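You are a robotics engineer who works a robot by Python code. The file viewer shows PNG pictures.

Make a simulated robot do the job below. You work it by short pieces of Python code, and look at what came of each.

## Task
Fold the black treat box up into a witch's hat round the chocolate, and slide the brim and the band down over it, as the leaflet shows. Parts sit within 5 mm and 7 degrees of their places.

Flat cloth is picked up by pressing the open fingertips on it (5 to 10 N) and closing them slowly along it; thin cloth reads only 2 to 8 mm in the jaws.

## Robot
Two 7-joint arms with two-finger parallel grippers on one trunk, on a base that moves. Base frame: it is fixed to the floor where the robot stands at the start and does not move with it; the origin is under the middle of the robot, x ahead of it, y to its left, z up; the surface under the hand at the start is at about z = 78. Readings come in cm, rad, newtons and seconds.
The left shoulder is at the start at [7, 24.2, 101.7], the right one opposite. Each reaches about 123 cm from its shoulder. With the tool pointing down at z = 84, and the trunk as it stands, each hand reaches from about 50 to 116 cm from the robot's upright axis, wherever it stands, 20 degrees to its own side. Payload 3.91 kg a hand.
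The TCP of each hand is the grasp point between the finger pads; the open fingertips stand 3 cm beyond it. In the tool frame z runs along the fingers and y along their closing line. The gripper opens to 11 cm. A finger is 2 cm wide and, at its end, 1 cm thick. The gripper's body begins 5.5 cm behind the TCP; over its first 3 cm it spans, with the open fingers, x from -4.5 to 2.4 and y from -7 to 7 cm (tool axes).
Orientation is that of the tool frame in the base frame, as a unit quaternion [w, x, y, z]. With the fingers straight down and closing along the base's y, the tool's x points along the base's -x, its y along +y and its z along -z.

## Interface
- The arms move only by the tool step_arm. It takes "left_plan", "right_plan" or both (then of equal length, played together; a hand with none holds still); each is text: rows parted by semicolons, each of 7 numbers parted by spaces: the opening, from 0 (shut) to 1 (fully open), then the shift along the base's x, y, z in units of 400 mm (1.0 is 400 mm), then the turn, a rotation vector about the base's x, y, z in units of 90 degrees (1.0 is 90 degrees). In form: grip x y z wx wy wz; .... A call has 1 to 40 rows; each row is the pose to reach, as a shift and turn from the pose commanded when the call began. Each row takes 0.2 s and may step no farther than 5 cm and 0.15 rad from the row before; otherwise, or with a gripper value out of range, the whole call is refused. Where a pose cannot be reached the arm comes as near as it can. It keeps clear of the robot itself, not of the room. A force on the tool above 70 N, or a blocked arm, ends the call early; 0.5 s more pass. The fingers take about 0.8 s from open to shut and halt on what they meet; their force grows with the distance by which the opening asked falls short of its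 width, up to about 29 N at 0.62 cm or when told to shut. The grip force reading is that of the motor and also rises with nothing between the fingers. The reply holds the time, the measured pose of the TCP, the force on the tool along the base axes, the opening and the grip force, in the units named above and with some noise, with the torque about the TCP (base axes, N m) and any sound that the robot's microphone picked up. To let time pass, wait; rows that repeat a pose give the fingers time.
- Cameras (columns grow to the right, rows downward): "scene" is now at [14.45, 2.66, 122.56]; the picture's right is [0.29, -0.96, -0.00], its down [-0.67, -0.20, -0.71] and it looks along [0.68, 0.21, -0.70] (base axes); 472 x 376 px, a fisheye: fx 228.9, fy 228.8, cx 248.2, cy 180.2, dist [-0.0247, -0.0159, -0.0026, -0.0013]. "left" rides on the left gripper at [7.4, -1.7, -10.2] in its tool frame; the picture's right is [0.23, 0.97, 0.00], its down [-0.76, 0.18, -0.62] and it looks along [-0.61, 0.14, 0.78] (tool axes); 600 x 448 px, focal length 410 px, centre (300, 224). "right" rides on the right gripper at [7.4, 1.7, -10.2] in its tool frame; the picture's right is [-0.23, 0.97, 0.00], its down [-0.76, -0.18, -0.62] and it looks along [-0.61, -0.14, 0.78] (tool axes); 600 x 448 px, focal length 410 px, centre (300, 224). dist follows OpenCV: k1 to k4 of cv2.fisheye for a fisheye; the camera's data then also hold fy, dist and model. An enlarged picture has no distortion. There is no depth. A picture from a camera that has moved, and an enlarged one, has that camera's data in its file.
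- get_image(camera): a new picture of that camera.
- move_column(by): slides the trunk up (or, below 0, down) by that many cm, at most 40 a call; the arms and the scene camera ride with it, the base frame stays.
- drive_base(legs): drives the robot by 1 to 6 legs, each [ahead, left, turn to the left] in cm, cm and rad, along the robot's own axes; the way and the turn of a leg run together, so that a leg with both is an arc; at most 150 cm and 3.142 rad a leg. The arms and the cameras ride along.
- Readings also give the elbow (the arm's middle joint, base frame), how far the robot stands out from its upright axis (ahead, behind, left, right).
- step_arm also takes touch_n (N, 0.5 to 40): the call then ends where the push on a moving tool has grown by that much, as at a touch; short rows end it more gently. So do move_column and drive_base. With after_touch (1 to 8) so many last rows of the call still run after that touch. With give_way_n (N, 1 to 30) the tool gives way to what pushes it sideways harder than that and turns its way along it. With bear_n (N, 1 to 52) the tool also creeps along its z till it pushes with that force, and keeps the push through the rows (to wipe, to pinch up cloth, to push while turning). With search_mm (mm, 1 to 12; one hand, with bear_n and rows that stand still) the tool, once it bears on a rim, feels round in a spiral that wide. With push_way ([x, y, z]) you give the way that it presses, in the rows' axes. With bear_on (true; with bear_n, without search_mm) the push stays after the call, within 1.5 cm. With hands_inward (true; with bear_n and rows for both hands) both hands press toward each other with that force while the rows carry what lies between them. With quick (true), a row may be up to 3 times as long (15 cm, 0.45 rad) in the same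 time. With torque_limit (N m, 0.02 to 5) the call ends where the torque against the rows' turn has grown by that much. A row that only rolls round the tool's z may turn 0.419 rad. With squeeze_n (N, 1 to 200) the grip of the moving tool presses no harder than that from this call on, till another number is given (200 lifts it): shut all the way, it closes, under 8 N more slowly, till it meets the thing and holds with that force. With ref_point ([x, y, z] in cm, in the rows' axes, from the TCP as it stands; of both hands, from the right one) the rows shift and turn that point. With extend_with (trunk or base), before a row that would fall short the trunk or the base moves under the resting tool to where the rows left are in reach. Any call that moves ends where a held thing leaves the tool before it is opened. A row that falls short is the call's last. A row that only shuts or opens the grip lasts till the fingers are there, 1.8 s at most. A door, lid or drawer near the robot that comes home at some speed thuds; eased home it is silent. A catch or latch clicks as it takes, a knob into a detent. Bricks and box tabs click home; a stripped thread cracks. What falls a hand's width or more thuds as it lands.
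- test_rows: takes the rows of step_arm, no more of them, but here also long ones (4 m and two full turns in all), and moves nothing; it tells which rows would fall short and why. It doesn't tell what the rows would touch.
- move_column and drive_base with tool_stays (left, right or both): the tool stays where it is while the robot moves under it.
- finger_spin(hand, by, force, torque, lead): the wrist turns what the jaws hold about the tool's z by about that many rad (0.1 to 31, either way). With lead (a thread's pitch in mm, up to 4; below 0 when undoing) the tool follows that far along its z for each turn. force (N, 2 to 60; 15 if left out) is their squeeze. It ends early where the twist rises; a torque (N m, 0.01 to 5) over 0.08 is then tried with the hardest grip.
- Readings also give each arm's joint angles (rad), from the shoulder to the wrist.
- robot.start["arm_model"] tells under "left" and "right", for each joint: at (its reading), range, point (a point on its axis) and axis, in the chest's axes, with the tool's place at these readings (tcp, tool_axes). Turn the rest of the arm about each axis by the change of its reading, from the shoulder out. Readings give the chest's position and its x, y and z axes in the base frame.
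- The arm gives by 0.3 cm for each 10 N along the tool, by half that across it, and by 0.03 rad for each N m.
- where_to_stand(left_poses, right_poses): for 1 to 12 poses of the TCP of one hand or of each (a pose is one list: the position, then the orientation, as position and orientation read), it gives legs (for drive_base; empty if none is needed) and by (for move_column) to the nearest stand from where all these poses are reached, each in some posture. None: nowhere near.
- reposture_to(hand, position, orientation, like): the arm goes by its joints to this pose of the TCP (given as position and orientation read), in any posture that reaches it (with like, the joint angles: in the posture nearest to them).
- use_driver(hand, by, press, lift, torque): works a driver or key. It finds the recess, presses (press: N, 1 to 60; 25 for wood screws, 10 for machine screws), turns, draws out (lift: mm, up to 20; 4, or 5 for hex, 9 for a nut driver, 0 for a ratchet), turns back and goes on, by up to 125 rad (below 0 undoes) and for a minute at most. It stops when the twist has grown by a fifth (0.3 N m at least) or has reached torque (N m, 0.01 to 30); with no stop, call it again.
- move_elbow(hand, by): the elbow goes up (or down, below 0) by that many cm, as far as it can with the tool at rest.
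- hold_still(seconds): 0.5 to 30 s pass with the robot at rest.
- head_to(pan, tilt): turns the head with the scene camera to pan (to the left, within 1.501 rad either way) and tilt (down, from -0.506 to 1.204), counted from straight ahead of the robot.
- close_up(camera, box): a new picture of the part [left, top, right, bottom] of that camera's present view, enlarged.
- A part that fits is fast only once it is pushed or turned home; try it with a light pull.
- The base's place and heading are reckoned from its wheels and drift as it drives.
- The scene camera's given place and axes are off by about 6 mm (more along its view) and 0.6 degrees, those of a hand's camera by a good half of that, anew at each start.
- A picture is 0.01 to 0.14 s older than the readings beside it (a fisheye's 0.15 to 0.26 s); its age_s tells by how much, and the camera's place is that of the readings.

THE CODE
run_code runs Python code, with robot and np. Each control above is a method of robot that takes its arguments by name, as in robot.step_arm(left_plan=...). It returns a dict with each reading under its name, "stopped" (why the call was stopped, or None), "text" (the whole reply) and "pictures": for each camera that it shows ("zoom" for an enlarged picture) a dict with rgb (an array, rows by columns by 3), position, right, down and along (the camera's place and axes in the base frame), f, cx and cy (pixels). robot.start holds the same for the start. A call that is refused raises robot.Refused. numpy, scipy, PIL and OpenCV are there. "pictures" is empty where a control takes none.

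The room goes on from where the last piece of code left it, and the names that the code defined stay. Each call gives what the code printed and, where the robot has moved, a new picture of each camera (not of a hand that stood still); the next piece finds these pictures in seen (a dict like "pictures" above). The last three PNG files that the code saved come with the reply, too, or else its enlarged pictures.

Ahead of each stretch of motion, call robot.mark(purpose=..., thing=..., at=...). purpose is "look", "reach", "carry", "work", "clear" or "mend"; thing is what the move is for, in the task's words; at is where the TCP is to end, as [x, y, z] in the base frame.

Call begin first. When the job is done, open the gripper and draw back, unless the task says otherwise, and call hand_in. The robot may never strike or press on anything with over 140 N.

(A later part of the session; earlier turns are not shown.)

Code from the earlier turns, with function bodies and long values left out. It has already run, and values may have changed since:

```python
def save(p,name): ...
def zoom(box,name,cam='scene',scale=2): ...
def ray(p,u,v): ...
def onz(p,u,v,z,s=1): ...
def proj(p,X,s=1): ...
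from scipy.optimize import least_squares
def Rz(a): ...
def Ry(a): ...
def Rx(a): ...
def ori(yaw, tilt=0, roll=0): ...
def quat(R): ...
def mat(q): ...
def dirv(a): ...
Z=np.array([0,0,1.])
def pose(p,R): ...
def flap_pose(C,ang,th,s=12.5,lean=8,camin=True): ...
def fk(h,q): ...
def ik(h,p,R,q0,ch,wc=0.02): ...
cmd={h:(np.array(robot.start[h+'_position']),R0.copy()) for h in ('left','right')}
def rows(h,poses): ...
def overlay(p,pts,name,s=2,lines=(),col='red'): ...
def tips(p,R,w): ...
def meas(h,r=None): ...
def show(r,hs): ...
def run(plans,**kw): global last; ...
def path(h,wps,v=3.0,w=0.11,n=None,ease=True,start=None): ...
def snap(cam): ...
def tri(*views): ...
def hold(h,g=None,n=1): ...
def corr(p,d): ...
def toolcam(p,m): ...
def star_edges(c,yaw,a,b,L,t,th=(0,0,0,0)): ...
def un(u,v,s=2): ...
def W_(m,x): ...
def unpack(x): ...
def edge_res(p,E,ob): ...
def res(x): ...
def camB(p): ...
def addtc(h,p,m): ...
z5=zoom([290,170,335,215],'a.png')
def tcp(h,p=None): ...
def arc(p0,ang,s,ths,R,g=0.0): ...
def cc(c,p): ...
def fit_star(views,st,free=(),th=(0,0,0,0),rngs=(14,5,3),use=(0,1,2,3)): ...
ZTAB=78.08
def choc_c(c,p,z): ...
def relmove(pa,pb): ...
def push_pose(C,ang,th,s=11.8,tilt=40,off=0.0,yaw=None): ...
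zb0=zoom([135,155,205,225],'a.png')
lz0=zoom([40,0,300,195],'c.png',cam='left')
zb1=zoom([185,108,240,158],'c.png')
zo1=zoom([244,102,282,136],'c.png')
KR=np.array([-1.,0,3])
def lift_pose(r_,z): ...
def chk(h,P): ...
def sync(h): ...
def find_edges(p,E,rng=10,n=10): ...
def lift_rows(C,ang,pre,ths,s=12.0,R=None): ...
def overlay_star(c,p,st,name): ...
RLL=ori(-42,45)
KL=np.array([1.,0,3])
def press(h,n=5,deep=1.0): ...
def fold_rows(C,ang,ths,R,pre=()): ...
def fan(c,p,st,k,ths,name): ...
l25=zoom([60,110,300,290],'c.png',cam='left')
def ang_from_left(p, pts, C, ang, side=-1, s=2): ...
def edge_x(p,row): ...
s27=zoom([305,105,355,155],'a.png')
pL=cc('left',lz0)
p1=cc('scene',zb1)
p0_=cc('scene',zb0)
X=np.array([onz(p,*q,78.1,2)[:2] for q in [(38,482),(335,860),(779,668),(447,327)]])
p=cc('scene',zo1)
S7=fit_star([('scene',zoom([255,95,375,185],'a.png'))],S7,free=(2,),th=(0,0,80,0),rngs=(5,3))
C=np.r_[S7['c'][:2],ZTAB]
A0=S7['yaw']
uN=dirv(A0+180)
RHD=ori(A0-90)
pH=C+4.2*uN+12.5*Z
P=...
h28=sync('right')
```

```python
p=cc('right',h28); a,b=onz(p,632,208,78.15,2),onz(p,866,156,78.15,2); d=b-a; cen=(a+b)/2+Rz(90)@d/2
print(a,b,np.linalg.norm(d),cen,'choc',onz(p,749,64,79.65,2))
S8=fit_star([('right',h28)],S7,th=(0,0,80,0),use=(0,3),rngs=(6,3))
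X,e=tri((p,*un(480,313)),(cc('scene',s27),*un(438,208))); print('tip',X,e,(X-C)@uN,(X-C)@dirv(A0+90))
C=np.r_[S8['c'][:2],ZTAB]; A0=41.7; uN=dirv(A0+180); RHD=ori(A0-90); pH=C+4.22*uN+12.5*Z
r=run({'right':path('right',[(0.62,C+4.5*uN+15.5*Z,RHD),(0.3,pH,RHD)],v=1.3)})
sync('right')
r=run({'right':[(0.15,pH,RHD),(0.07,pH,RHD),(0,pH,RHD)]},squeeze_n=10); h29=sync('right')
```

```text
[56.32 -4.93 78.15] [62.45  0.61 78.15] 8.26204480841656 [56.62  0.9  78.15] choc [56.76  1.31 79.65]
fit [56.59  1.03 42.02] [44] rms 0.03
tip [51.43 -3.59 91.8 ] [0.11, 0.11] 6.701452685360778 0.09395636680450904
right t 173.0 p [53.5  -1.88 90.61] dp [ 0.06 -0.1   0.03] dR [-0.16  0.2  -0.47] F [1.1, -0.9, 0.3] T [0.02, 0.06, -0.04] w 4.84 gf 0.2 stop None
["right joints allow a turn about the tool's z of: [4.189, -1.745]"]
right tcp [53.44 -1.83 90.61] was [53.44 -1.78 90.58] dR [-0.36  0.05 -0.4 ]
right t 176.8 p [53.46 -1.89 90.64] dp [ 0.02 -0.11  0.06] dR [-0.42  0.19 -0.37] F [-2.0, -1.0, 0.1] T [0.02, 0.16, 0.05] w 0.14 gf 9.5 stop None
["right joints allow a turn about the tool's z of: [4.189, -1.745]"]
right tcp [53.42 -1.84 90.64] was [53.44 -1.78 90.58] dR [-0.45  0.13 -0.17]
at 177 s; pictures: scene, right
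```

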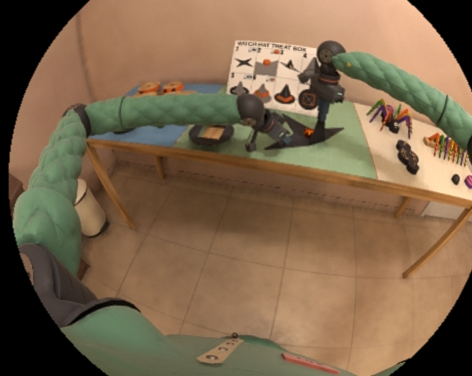

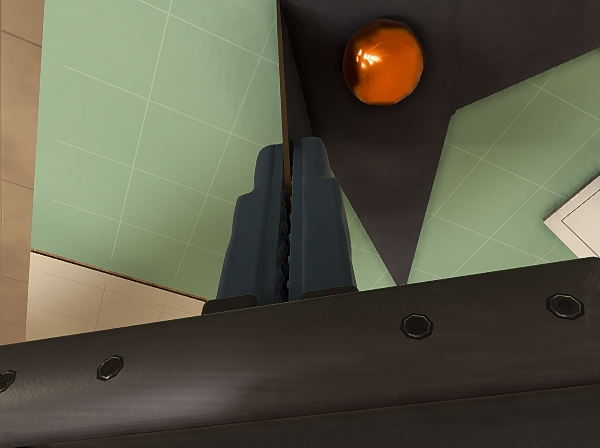

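```python
S8=fit_star([('right',h29)],S8,th=(0,0,90,0),use=(0,3),rngs=(6,3)); ch=onz(cc('right',h29),383.5,62,79.6); o=ch-S8['c']; print('choc off',o,o@dirv(A0),o@dirv(A0+90))
C3=np.array([51.1,-3.6,ZTAB]); A3=138.7
sync('left'); pl=cmd['left'][0].copy(); cmd['left']=(pl-0.15*Z,RLL); RLL=ori(A3-180,45)
pw=C3+dirv(A3)*20.0+2.8*Z-RLL@KR
robot.mark(purpose='clear',thing='treat box',at=list(pw))
r=run({'left':path('left',[(0,pl+[-0.8,0.3,1.2],RLL),(0,pw,RLL)],v=2.4)})
p0=cmd['right'][0].copy(); rel=p0-C
def sm(x): x=np.clip(x,0,1); return x*x*(3-2*x)
P=[]; N=28; dmin=[]
for i in range(1,N+1):
    c=C+(C3-C)*sm(i/11); a=(A3-A0)*sm((i-7)/(N-7)); P.append((0,c+Rz(a)@rel+0.12*Z*min(1,i/2,(N+1-i)/2),Rz(a)@RHD))
    t=c+18.4*dirv(A0+a); dmin.append(np.hypot(max(56.7-t[0],0),max(14.6-t[1],0)))
print(chk('right',P),min(dmin))
robot.mark(purpose='work',thing='treat box, turned by its flap',at=list(P[-1][1]))
r=run({'right':P}); h30=sync('right'); sync('left')
s30=zoom([265,100,385,200],'a.png')
S9=fit_star([('scene',s30)],dict(S8,c=np.r_[C3[:2],78.03],yaw=A3),th=(0,0,90,0),use=(0,1,3)); S9r=fit_star([('right',h30)],S9,th=(0,0,90,0),use=(0,1,3)); overlay_star('scene',s30,S9,'a.png')
```

```text
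fit [56.61  0.76 42.54] [44] rms 0.016
choc off [0.08 0.48 1.57] 0.3760332790007633 0.30787889783349137
left tcp [48.9   9.07 80.99] was [48.86  8.89 80.99] dR [-0.24 -0.21  0.11]
left t 179.6 p [33.91 11.28 82.37] dp [-0.04 -0.19  0.08] dR [-0.2   0.06 -0.12] F [-0.4, 0.4, 0.9] T [0.01, 0.02, -0.02] w 0.0 gf 0.1 stop None
["left joints allow a turn about the tool's z of: [4.538, -3.316]"]
(np.float64(0.98), 0.121) 0.6499266096493362
right t 185.5 p [54.43 -6.41 90.56] dp [ 0.1  -0.01 -0.14] dR [-0.07 -0.41 -0.54] F [0.4, 0.3, -0.6] T [0.0, 0.0, 0.02] w 0.14 gf 9.5 stop None
["right joints allow a turn about the tool's z of: [5.934, 0.0]"]
right tcp [54.45 -6.41 90.56] was [54.33 -6.4  90.7 ] dR [-0.17 -0.28 -0.45]
left tcp [34.   11.27 82.26] was [33.95 11.47 82.29] dR [-0.18  0.02 -0.02]
fit [ 51.54  -3.7  138.07] [109] rms 0.039
fit [ 51.4   -3.53 138.48] [45] rms 0.034
at 186 s; pictures: scene, right, left, a.png
```

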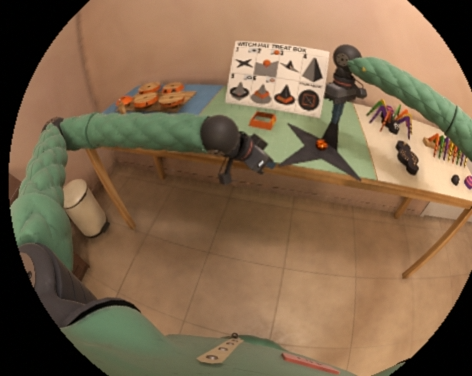

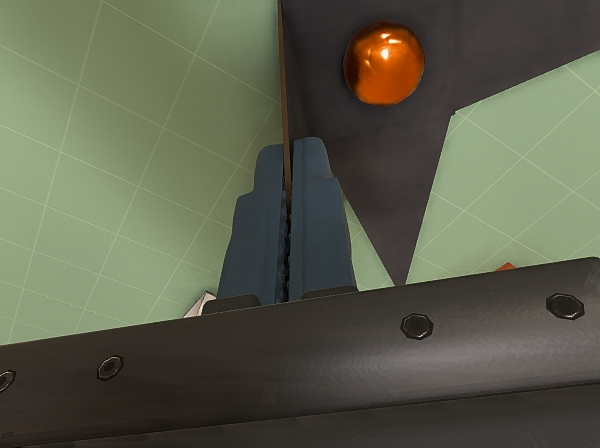

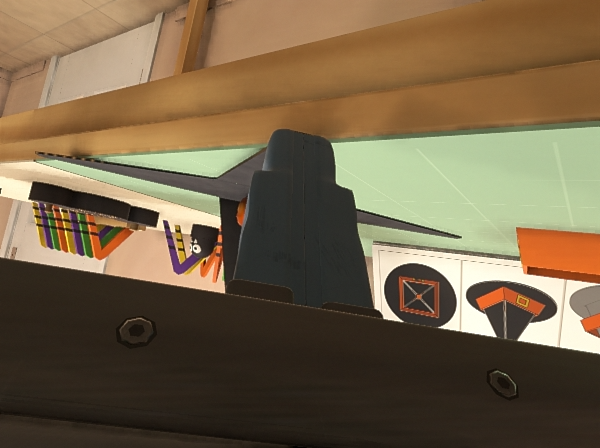

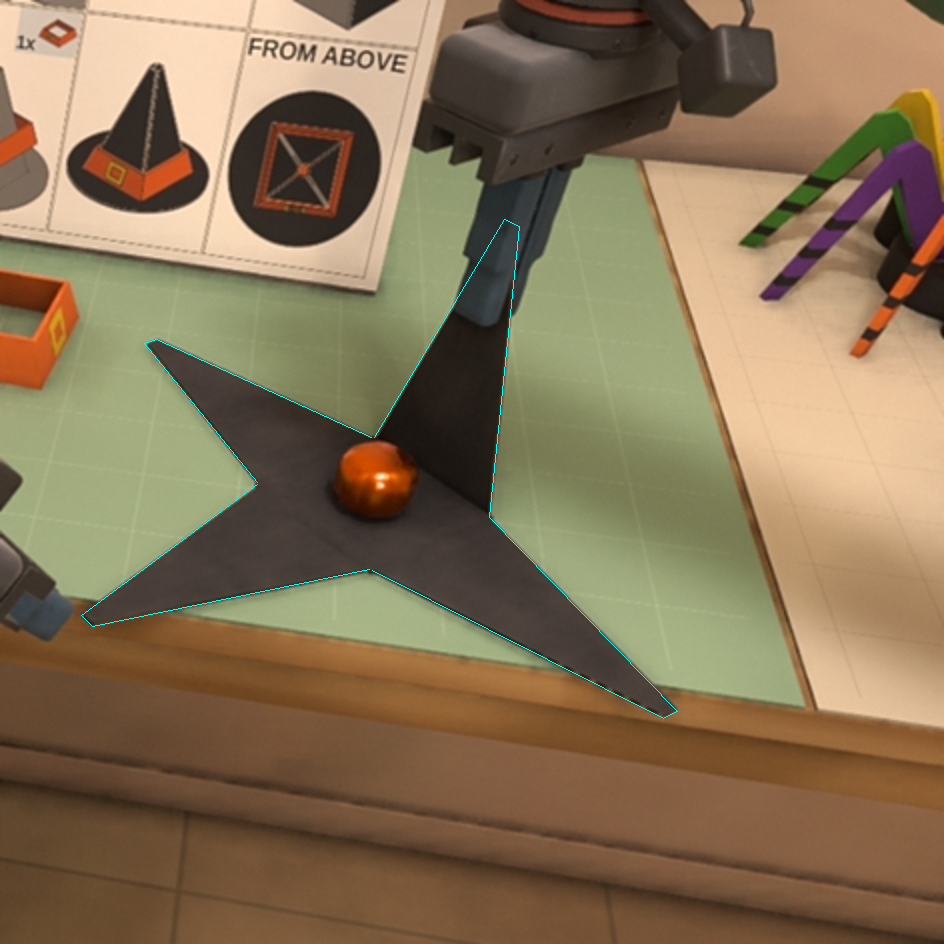

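```python
C=np.r_[(S9['c'][:2]+S9r['c'][:2])/2,ZTAB]; A0=138.3
ch,e=tri((cc('right',h30),384,63),(cc('scene',s30),*un(376,479))); o=ch-C; print('choc',ch,e,o@dirv(A0),o@dirv(A0+90))
uN=dirv(A0+90); RL=ori(46,45); p=cmd['right'][0].copy(); Rn=cmd['right'][1]
robot.mark(purpose='clear',thing='standing flap of the treat box',at=list(p))
run({'right':[(0.2,p,Rn),(0.42,p,Rn),(0.58,p,Rn)]})
ph=C+uN*10.0-RL@KL
PR=path('right',[(0.55,p+4.0*uN-0.5*Z,ori(47,12)),(0.0,ph+0.7*Z,RL)],n=11)
PL=path('left',[(0,C+dirv(A0)*19.3+0.3*Z-RLL@KR,RLL),(0,C+dirv(A0)*18.9-1.2*Z-RLL@KR,RLL),(0,C+dirv(A0)*17.9-1.8*Z-RLL@KR,RLL)],n=11)
print(chk('right',PR),chk('left',PL))
robot.mark(purpose='reach',thing='second flap of the treat box',at=list(PL[-1][1]))
r=run({'left':PL,'right':PR}); l31=sync('left'); sync('right')
robot.mark(purpose='work',thing='treat box, held down',at=list(ph))
press('right',deep=1.4)
s31=zoom([265,100,385,200],'a.png'); S9=fit_star([('scene',s31)],S9,th=(0,0,80,0),use=(0,1,3)); overlay_star('scene',s31,S9,'a.png')
```

```text
choc [51.02 -3.53 79.71] [0.02, 0.02] 0.39378113342741156 0.2384038331933987
right t 187.4 p [54.46 -6.38 90.54] dp [ 0.01  0.03 -0.02] dR [-0.15  0.06 -0.39] F [-0.2, -1.0, -0.3] T [0.0, 0.01, -0.02] w 6.36 gf 0.0 stop None
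["right joints allow a turn about the tool's z of: [5.934, 0.0]"]
(np.float64(2.11), 0.086) (np.float64(0.63), 0.0)
left t 190.8 p [35.81 10.23 77.66] dp [-0.17  0.07 -0.03] dR [-0.13  0.08  0.05] F [-0.4, 0.3, -0.5] T [-0.01, -0.01, -0.04] w 0.0 gf 0.1 stop None
right t 190.8 p [ 43.72 -12.13  81.69] dp [-0.11 -0.03  0.08] dR [ 0.2   0.14 -0.15] F [-0.1, -0.2, 0.2] T [-0.06, -0.01, 0.0] w 1.87 gf 0.1 stop None
["left joints allow a turn about the tool's z of: [4.712, -3.316]", "right joints allow a turn about the tool's z of: [6.283, -1.222]"]
left tcp [35.87 10.23 77.61] was [35.98 10.16 77.69] dR [-0.16 -0.06 -0.08]
right tcp [ 43.73 -12.03  81.73] was [ 43.83 -12.1   81.61] dR [ 0.36  0.18 -0.24]
right t 192.7 p [ 43.75 -12.26  81.02] dp [0. 0. 0.] dR [ 0.34  0.2  -0.21] F [0.8, 1.3, 1.8] T [0.02, -0.04, 0.01] w 0.03 gf 20.8 stop stopped in row 5 (right hand): the force on the tool changed by as much as was asked; the commanded pose now lies on the row's line, as far along as the tool got
["right joints allow a turn about the tool's z of: [6.283, -1.222]", "stopped in row 5 (right hand): the force on the tool changed by as much as was asked; the commanded pose now lies on the row's line, as far along as the tool got"]
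right t 193.3 p [ 43.78 -12.27  81.01] dp [ 0.03 -0.01 -0.01] dR [ 0.34  0.2  -0.21] F [-1.0, 0.9, 2.4] T [0.08, 0.0, 0.07] w 0.03 gf 20.1 stop None
["right joints allow a turn about the tool's z of: [6.283, -1.222]"]
fit [ 51.37  -3.63 138.32] [97] rms 0.036
at 193 s; pictures: scene, right, left, a.png
```

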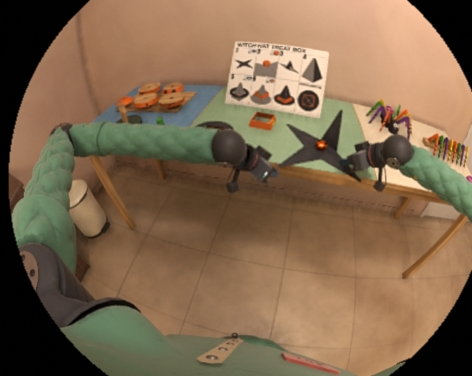

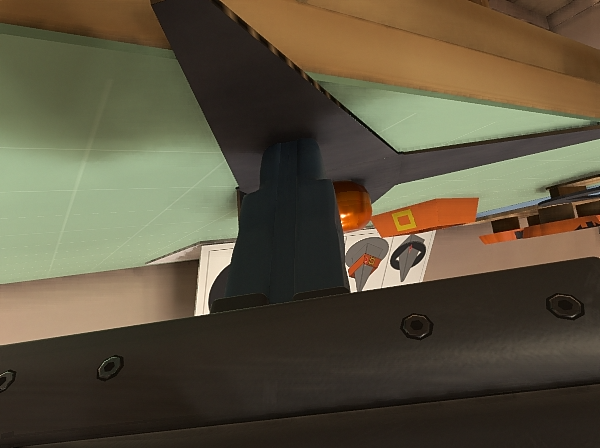

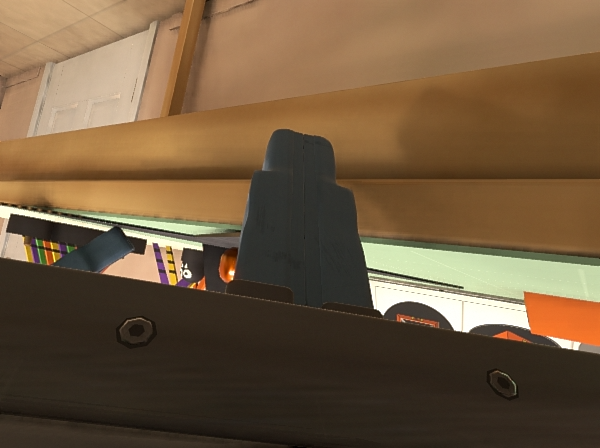

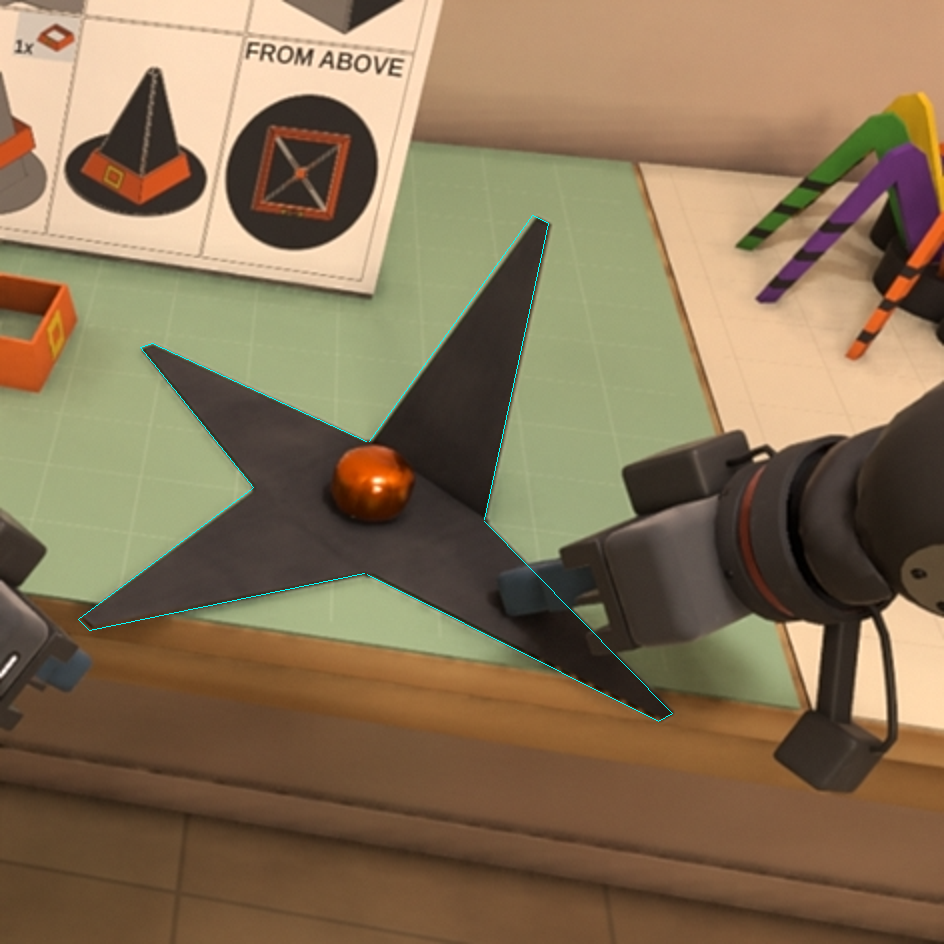

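```python
C=np.array([51.38,-3.6,ZTAB])
PRE=[(17.45,-1.5),(17.25,-0.9),(17.2,-0.2),(17.05,0.7),(16.5,1.9)]
P=fold_rows(C,A0,[16,24,33,43,53,63,73,83,93,103,112,119,123,124],RLL,pre=PRE)
robot.mark(purpose='work',thing='second flap of the treat box',at=list(fold_rows(C,A0,[131],RLL)[0][1]))
r=run({'left':P}); sync('left')
h32=zoom([290,110,490,260],'a.png',cam='right'); s32=zoom([290,100,370,180],'b.png'); print(fan('scene',s32,S9,0,range(115,140,5),'b.png'))
```

```text
left t 197.9 p [50.01 -2.27 87.  ] dp [0.13 0.02 0.04] dR [-0.13  0.08  0.05] F [-1.0, 0.6, -0.8] T [-0.01, 0.03, -0.02] w 0.0 gf 0.2 stop None
["left joints allow a turn about the tool's z of: [4.887, -3.316]"]
left tcp [50.05 -2.33 86.98] was [49.88 -2.29 86.96] dR [-0.12 -0.07 -0.07]
[(115, array([447., 248.])), (120, array([466., 256.])), (125, array([484., 267.])), (130, array([498., 281.])), (135, array([510., 297.]))]
at 198 s; pictures: scene, left, a.png, b.png
```

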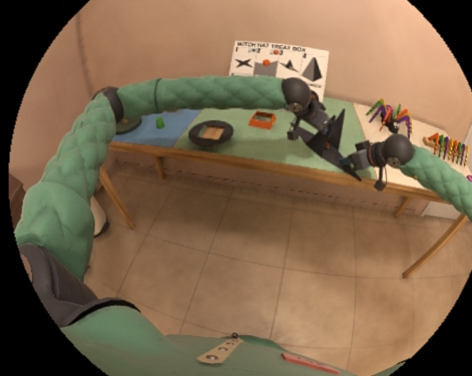

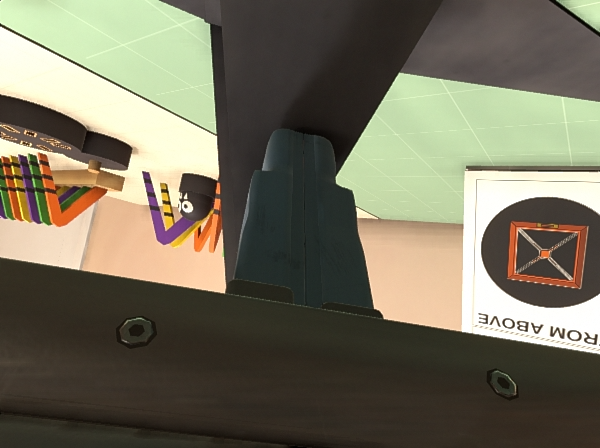

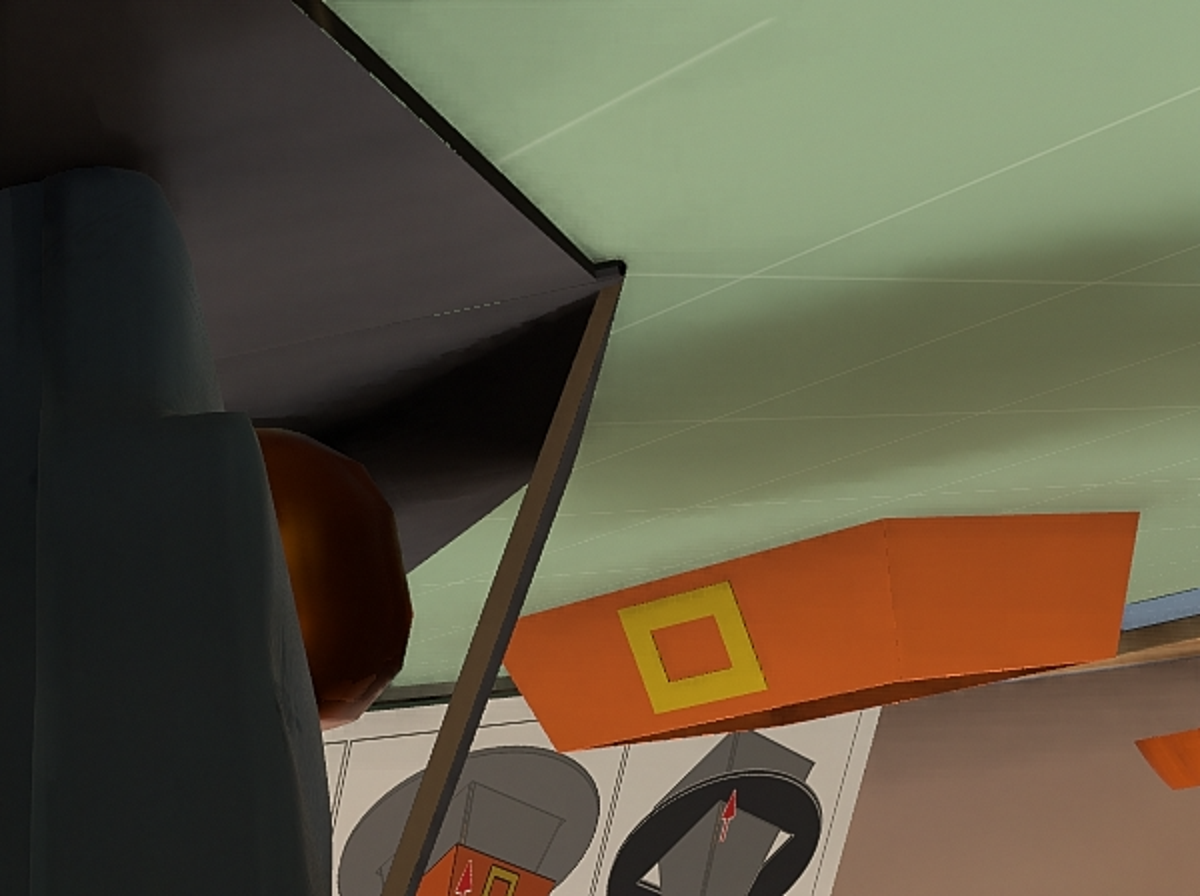

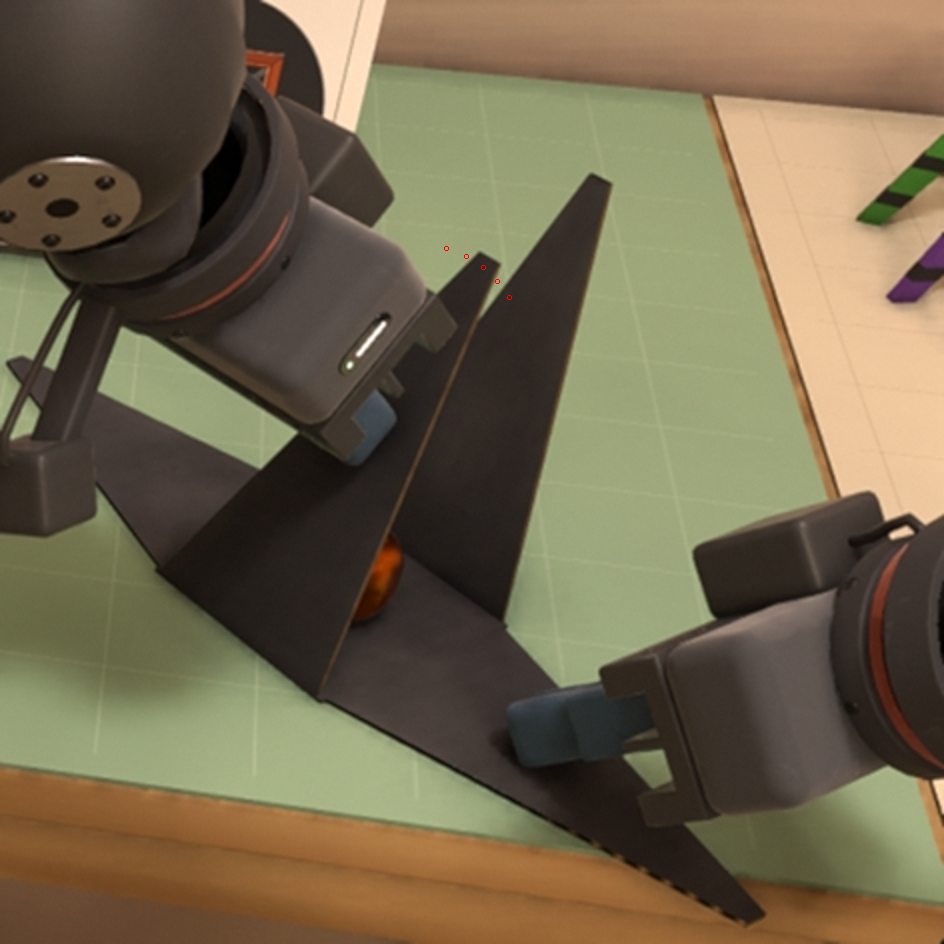

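```python
def side_view(c,p,C,u,v,corner_uv,pts,vc=0.0):
    # u: toward the flap, v: toward the camera; the camera is shifted so that the base's corner falls on corner_uv
    q=cc(c,p); K=C+4.25*u+4.25*v+0.15*Z; o,d=ray(q,*un(*corner_uv)); X=o+d*((K-o)@v)/(d@v); sh=K-X; out=[]
    for uv in pts:
        o,d=ray(q,*un(*uv)); o=o+sh; X=o+d*((C+vc*v-o)@v)/(d@v); out.append([(X-C)@u,(X-C)[2]])
    return sh,np.array(out)
print(side_view('right',h32,C,dirv(A0),dirv(A0+90),(625,275),[(360,464),(395,520),(412,615),(402,672),(362,716),(455,690),(385,893)],0.2))
C_old=np.array([56.44,0.68,ZTAB])
print(side_view('left',l25,C_old,dirv(221.53),dirv(131.53),(580,172),[(835,365),(803,412),(789,495),(797,547),(835,587)],0.2))
```

```text
(array([-0.43,  0.38, -0.15]), array([[1.71, 0.55],
       [1.95, 1.16],
       [1.94, 2.11],
       [1.75, 2.64],
       [1.3 , 2.99],
       [2.22, 2.9 ],
       [1.21, 4.71]]))
(array([0.  , 0.  , 0.08]), array([[1.51, 0.56],
       [1.76, 1.15],
       [1.74, 2.08],
       [1.55, 2.62],
       [1.07, 2.97]]))
at 198 s; pictures: none, as the robot has not moved
```

```python
r=run({'left':fold_rows(C,A0,[127,130,132,133.2],RLL)},touch_n=2.5)
h33=zoom([290,110,490,260],'a.png',cam='right')
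r=robot.hold_still(seconds=15); last=r; show(r,['left','right'])
P=fold_rows(C,A0,[130,123,114,104,94,85,78,72,68],RLL)
robot.mark(purpose='clear',thing='second flap of the treat box',at=list(P[-1][1]))
r=run({'left':P}); sync('left')
s33=zoom([280,100,370,190],'b.png'); print(fan('scene',s33,S9,0,range(70,95,5),'b.png'),fan('scene',s33,S9,2,range(70,95,5),'c.png')); h34=zoom([290,110,490,260],'c.png',cam='right')
```

```text
left t 199.2 p [50.7  -3.02 86.13] dp [-0.02  0.02  0.08] dR [-0.05  0.16 -0.06] F [-1.1, 0.2, 1.2] T [-0.02, -0.01, -0.01] w 0.0 gf 0.1 stop None
["left joints allow a turn about the tool's z of: [4.887, -3.316]"]
left t 214.2 p [50.7  -3.   86.14] dp [-0.02  0.04  0.09] dR [-0.13  0.08  0.05] F [0.3, -0.1, -0.7] T [-0.02, 0.0, -0.02] w 0.0 gf 0.0 stop None
right t 214.2 p [ 43.67 -12.4   80.99] dp [-0.08 -0.14 -0.03] dR [ 0.52  0.05 -0.2 ] F [-0.3, -1.8, 7.0] T [0.02, -0.02, -0.05] w 0.03 gf 20.2 stop None
left t 216.5 p [43.    3.69 88.93] dp [-0.27  0.09 -0.02] dR [-0.13  0.08  0.05] F [-0.4, -0.4, 0.1] T [0.01, 0.01, 0.01] w 0.0 gf 0.0 stop None
["left joints allow a turn about the tool's z of: [4.712, -3.316]"]
left tcp [43.08  3.63 89.02] was [43.27  3.6  88.95] dR [-0.22 -0.11 -0.1 ]
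[(70, array([256., 302.])), (75, array([286., 282.])), (80, array([316., 265.])), (85, array([345., 251.])), (90, array([373., 240.]))] [(70, array([639., 167.])), (75, array([620., 165.])), (80, array([599., 166.])), (85, array([576., 170.])), (90, array([552., 177.]))]
at 216 s; pictures: scene, left, a.png, b.png, c.png
```

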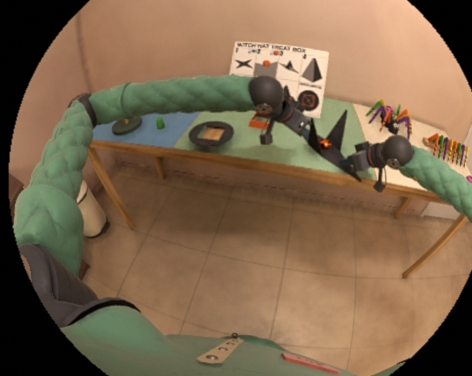

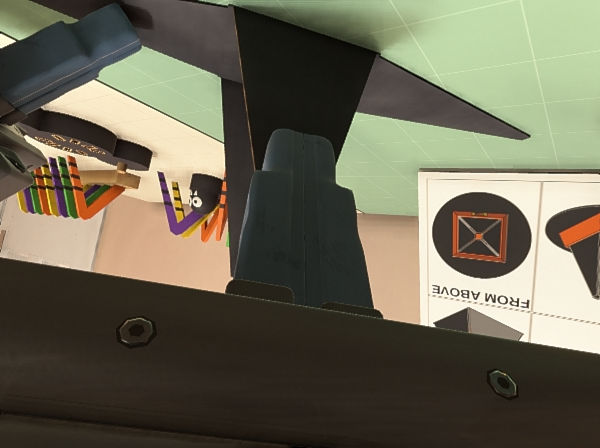

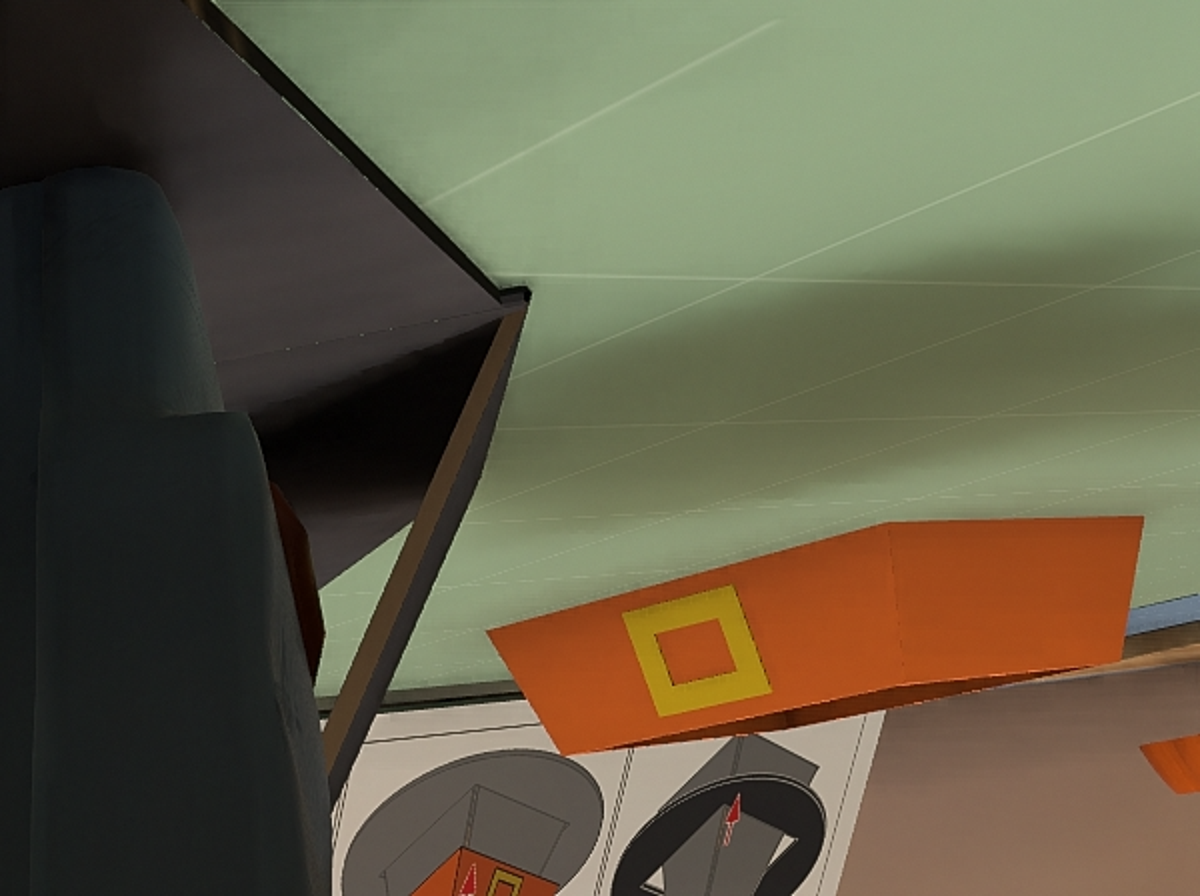

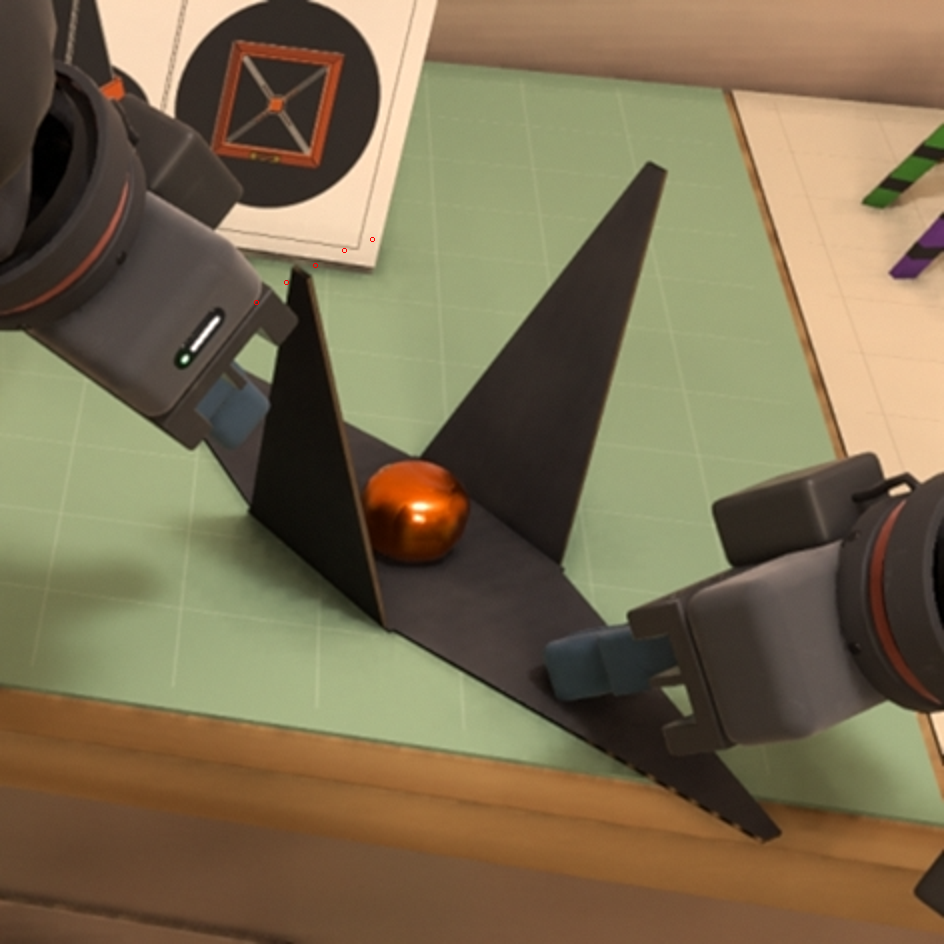

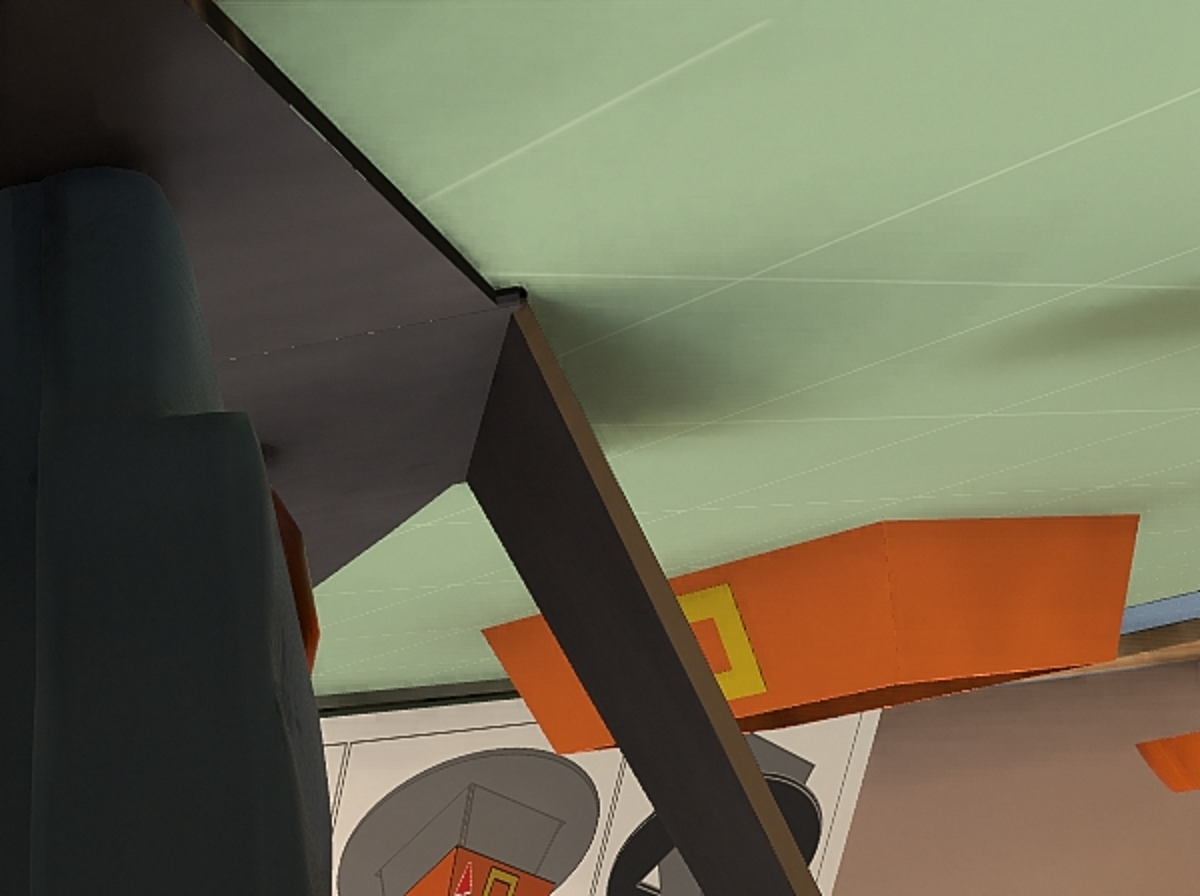

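```python
GEO=dict(a=4.25,b=4.07,L=14.05,t=0.41,T=0.15)
def flap_pts(c,yaw,k,th):
    g=GEO; u=dirv(yaw+90*k); v=dirv(yaw+90*k+90); t=np.radians(th); e=u*np.cos(t)+Z*np.sin(t); n=u*np.sin(t)-Z*np.cos(t); H=c+g['a']*u+0.075*Z
    q=np.array([H-g['b']*v,H+g['L']*e-g['t']*v,H+g['L']*e+g['t']*v,H+g['b']*v]); return q+0.075*n,q-0.075*n
def sil_edges(p,c,yaw,ths):
    E=[]
    for k in range(4):
        A,B=flap_pts(c,yaw,k,ths[k]); m=(A.mean(0)+B.mean(0))/2; o=p['position']
        for i in range(3):
            n=np.cross(A[i]-o,A[i+1]-o); sg=np.sign(n@(m-o))
            Q=A if sg*(n@(B[i]-o))>0 else B
            E.append((Q[i],Q[i+1]) if sg<0 else (Q[i+1],Q[i]))
    return E
def fit_box(views,c,yaw,ths,free=(),rngs=(14,6,3),use=(0,1,2,3),zc={'scene':77.95,'right':77.95,'left':77.7}):
    x=np.r_[c[:2],yaw,[ths[k] for k in free]]; x00=x.copy()
    def mk(x,cam):
        t=list(ths)
        for k,v in zip(free,x[3:]): t[k]=v
        return np.r_[x[:2],zc[cam]],x[2],t
    for rg in rngs:
        ob=[(cam,cc(cam,p),[e for e in find_edges(cc(cam,p),sil_edges(cc(cam,p),*mk(x,cam)),rg,20) if e[0]//3 in use]) for cam,p in views]
        f=lambda x: np.r_[np.concatenate([np.array(edge_res(p,sil_edges(p,*mk(x,cam)),o))/0.05 for cam,p,o in ob]),(x-x00)*0.1]
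        s=least_squares(f,x,loss='cauchy' if rg<10 else 'soft_l1'); x=s.x
    print('fit',x,[len(o[2]) for o in ob],'rms',round(float(np.std(s.fun))*0.05,3)); c,y,t=mk(x,views[0][0]); return np.r_[c[:2],ZTAB],y,t
def draw_box(cam,p,B,name,pts=()):
    q=cc(cam,p); overlay(q,pts,name,lines=[e for e in sil_edges(q,np.r_[B[0][:2],77.95],B[1],B[2]) if min((X-q['position'])@q['along'] for X in e)>1])
s34=zoom([265,95,385,200],'a.png')
B=fit_box([('scene',s34)],np.array([52.0,-4.25,78]),133.5,[74,0,80,0],free=(0,2)); draw_box('scene',s34,B,'a.png')
fit_box([('left',snap('left')[0])],*B,free=(0,)); fit_box([('right',snap('right')[0])],*B,free=(0,))
```

```text
fit [ 52.53  -4.97 133.1   72.78  79.01] [95] rms 0.036
fit [ 53.06  -5.67 132.69  65.11] [61] rms 0.055
fit [ 52.74  -4.43 134.34  84.26] [48] rms 0.064
at 216 s; pictures: a.png
```

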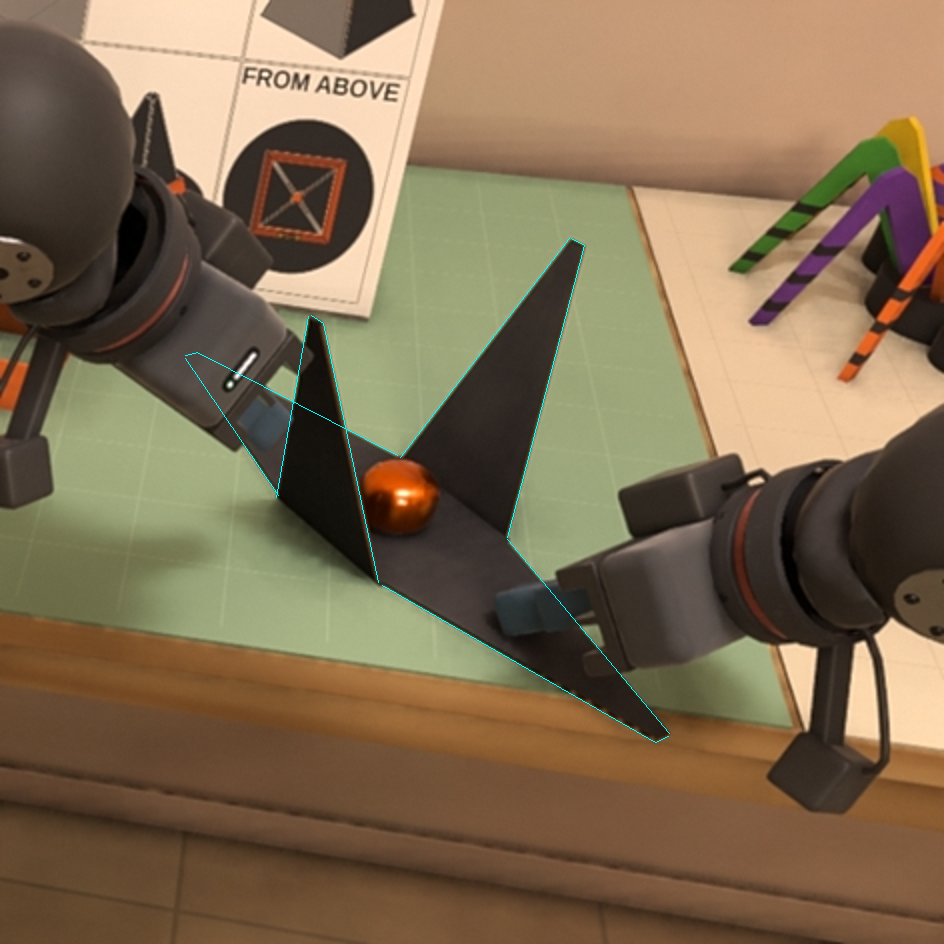

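```python
C,A0,TH=B; RLL=ori(A0-180,45)
robot.mark(purpose='mend',thing='second flap of the treat box',at=list(fold_rows(C,A0,[132],RLL)[0][1]))
r=run({'right':hold('right',n=3)},bear_n=12,bear_on=True,push_way=[0,0,-1])
r=run({'left':fold_rows(C,A0,[66,75,86,98,109,118,125,129,131],RLL)}); sync('left')
h35=zoom([290,110,490,260],'a.png',cam='right'); s35=zoom([265,95,385,200],'b.png')
B=fit_box([('scene',s35)],C,A0,[131,0,79.5,0],free=(0,2),rngs=(8,4,3)); draw_box('scene',s35,B,'b.png'); show(last,['right'])
```

```text
right t 217.3 p [ 43.65 -12.39  80.96] dp [-0.1  -0.13 -0.06] dR [ 0.62 -0.19 -0.2 ] F [0.0, 0.4, 12.8] T [0.1, -0.15, 0.02] w 0.03 gf 19.7 stop None
["right joints allow a turn about the tool's z of: [6.283, -1.222]"]
left t 219.6 p [51.94 -4.01 86.25] dp [ 0.18  0.14 -0.04] dR [-0.01  0.08  0.23] F [-1.2, 0.5, 0.3] T [0.01, 0.01, -0.01] w 0.0 gf 0.1 stop None
["left joints allow a turn about the tool's z of: [4.887, -3.316]"]
left tcp [51.87 -4.08 86.17] was [51.76 -4.15 86.29] dR [0.02 0.11 0.21]
fit [ 52.55  -4.92 133.2  132.12  78.74] [86] rms 0.048
right t 219.6 p [ 43.65 -12.39  80.96] dp [-0.1  -0.13 -0.06] dR [ 0.82 -0.27 -0.23] F [0.1, 0.9, 13.4] T [0.12, -0.11, 0.01] w 0.03 gf 19.9 stop None
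["left joints allow a turn about the tool's z of: [4.887, -3.316]"]
at 220 s; pictures: scene, left, a.png, b.png
```

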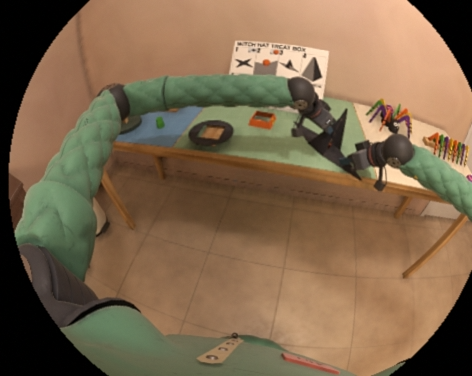

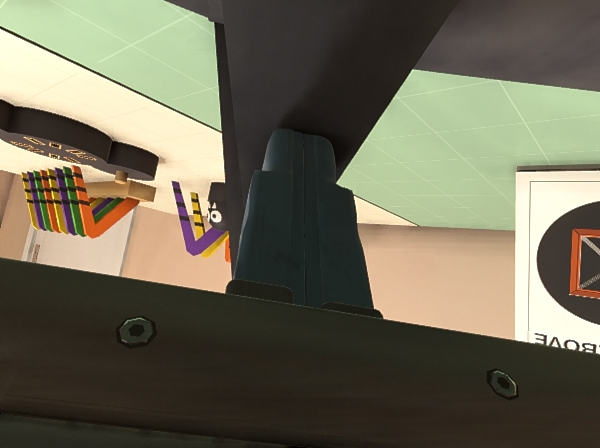

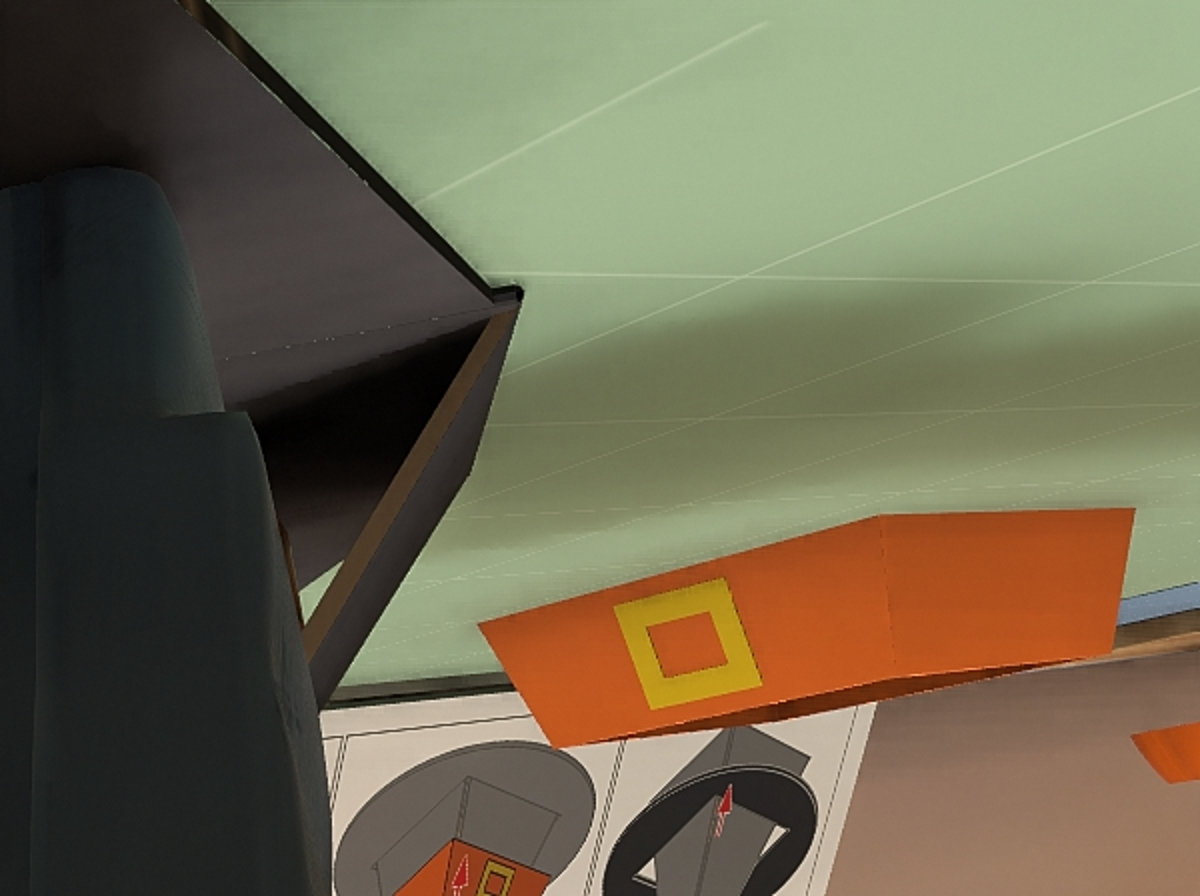

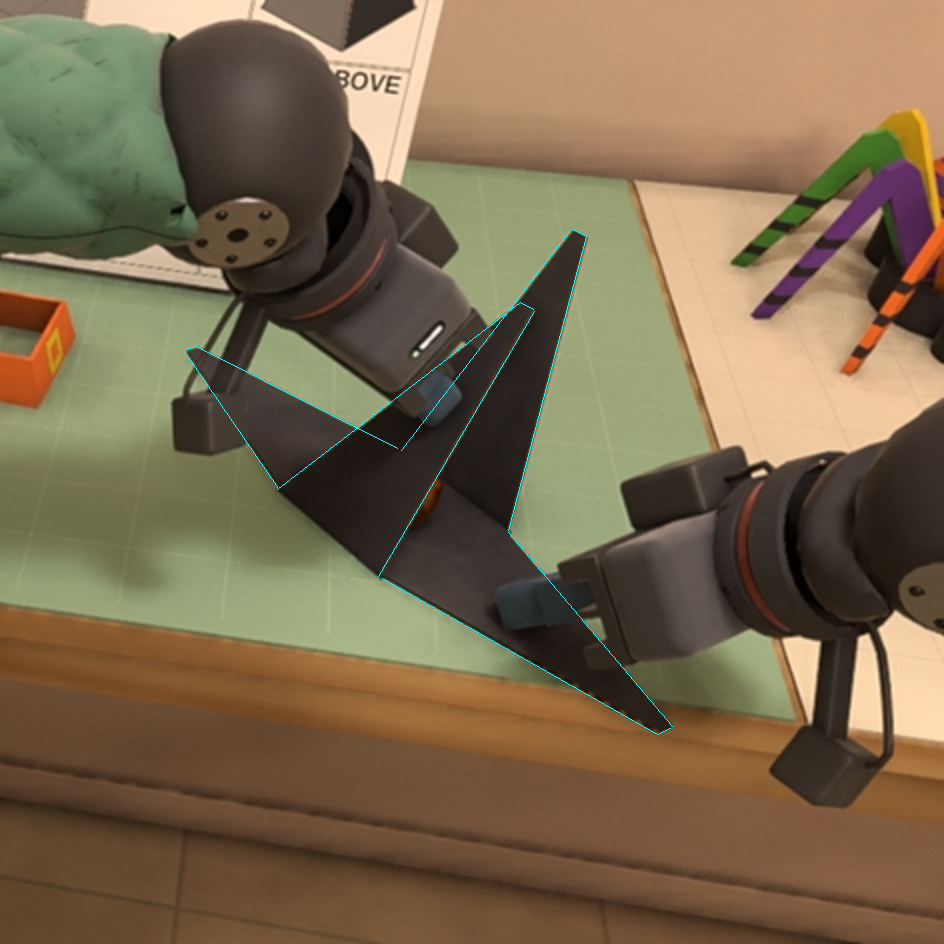

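```python
r=robot.hold_still(seconds=15); last=r
C,A0,_=B; u4=dirv(A0-90); u3=dirv(A0+90)
ph=C+u4*12.3-RLL@KL
P=fold_rows(C,A0,[128,121,112,102,92,83,75,68],RLL)
P+=path('left',[(0,C+dirv(A0)*8+u4*8+8.5*Z-RLL@KR,RLL),(0,C+dirv(A0)*4+u4*12+5*Z-RLL@KR,RLL),(0,ph+0.7*Z,RLL)],v=2.0,start=P[-1])
robot.mark(purpose='reach',thing='treat box, to hold it down',at=list(ph))
r=run({'left':P}); sync('left')
robot.mark(purpose='work',thing='treat box, held down',at=list(ph))
press('left',n=10,deep=1.4)
s36=zoom([265,95,385,200],'b.png')
B=fit_box([('scene',s36)],C,A0,[79,0,79.5,0],free=(0,2),rngs=(8,4,3)); draw_box('scene',s36,B,'b.png')
C,A0,TH=B
NE=dirv(183.85); PE=np.array([40.56,-5.52,78])
def r_edge(C,ang): return ((PE-C)@NE)/(dirv(ang)@NE), abs(np.tan(np.radians(ang-183.85)))
print(r_edge(C,A0+90))
```

```text
left t 239.1 p [60.45  4.4  81.62] dp [-0.1  -0.13  0.01] dR [-0.19  0.02 -0.41] F [-0.3, 0.0, 0.5] T [0.02, 0.0, -0.01] w 0.0 gf 0.1 stop None
["left joints allow a turn about the tool's z of: [3.665, -2.793]"]
left tcp [60.44  4.44 81.59] was [60.55  4.53 81.61] dR [-0.   -0.05 -0.24]
left t 240.8 p [60.43  4.5  81.05] dp [0. 0. 0.] dR [-0.18 -0.1  -0.25] F [1.4, -0.4, 2.6] T [-0.05, -0.01, 0.01] w 0.0 gf 0.1 stop stopped in row 6 (left hand): the force on the tool changed by as much as was asked; the commanded pose now lies on the row's line, as far along as the tool got
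["left joints allow a turn about the tool's z of: [3.84, -2.793]", "stopped in row 6 (left hand): the force on the tool changed by as much as was asked; the commanded pose now lies on the row's line, as far along as the tool got"]
left t 241.4 p [60.42  4.51 81.02] dp [-0.01  0.01 -0.03] dR [-0.22 -0.2  -0.24] F [-0.6, -1.5, 9.3] T [-0.16, -0.06, 0.02] w 0.0 gf 0.0 stop None
["left joints allow a turn about the tool's z of: [3.84, -2.793]"]
fit [ 52.56  -4.97 133.15  77.97  78.84] [110] rms 0.06
(np.float64(15.523146382871134), np.float64(0.8186313505085617))
at 241 s; pictures: scene, left, b.png
```

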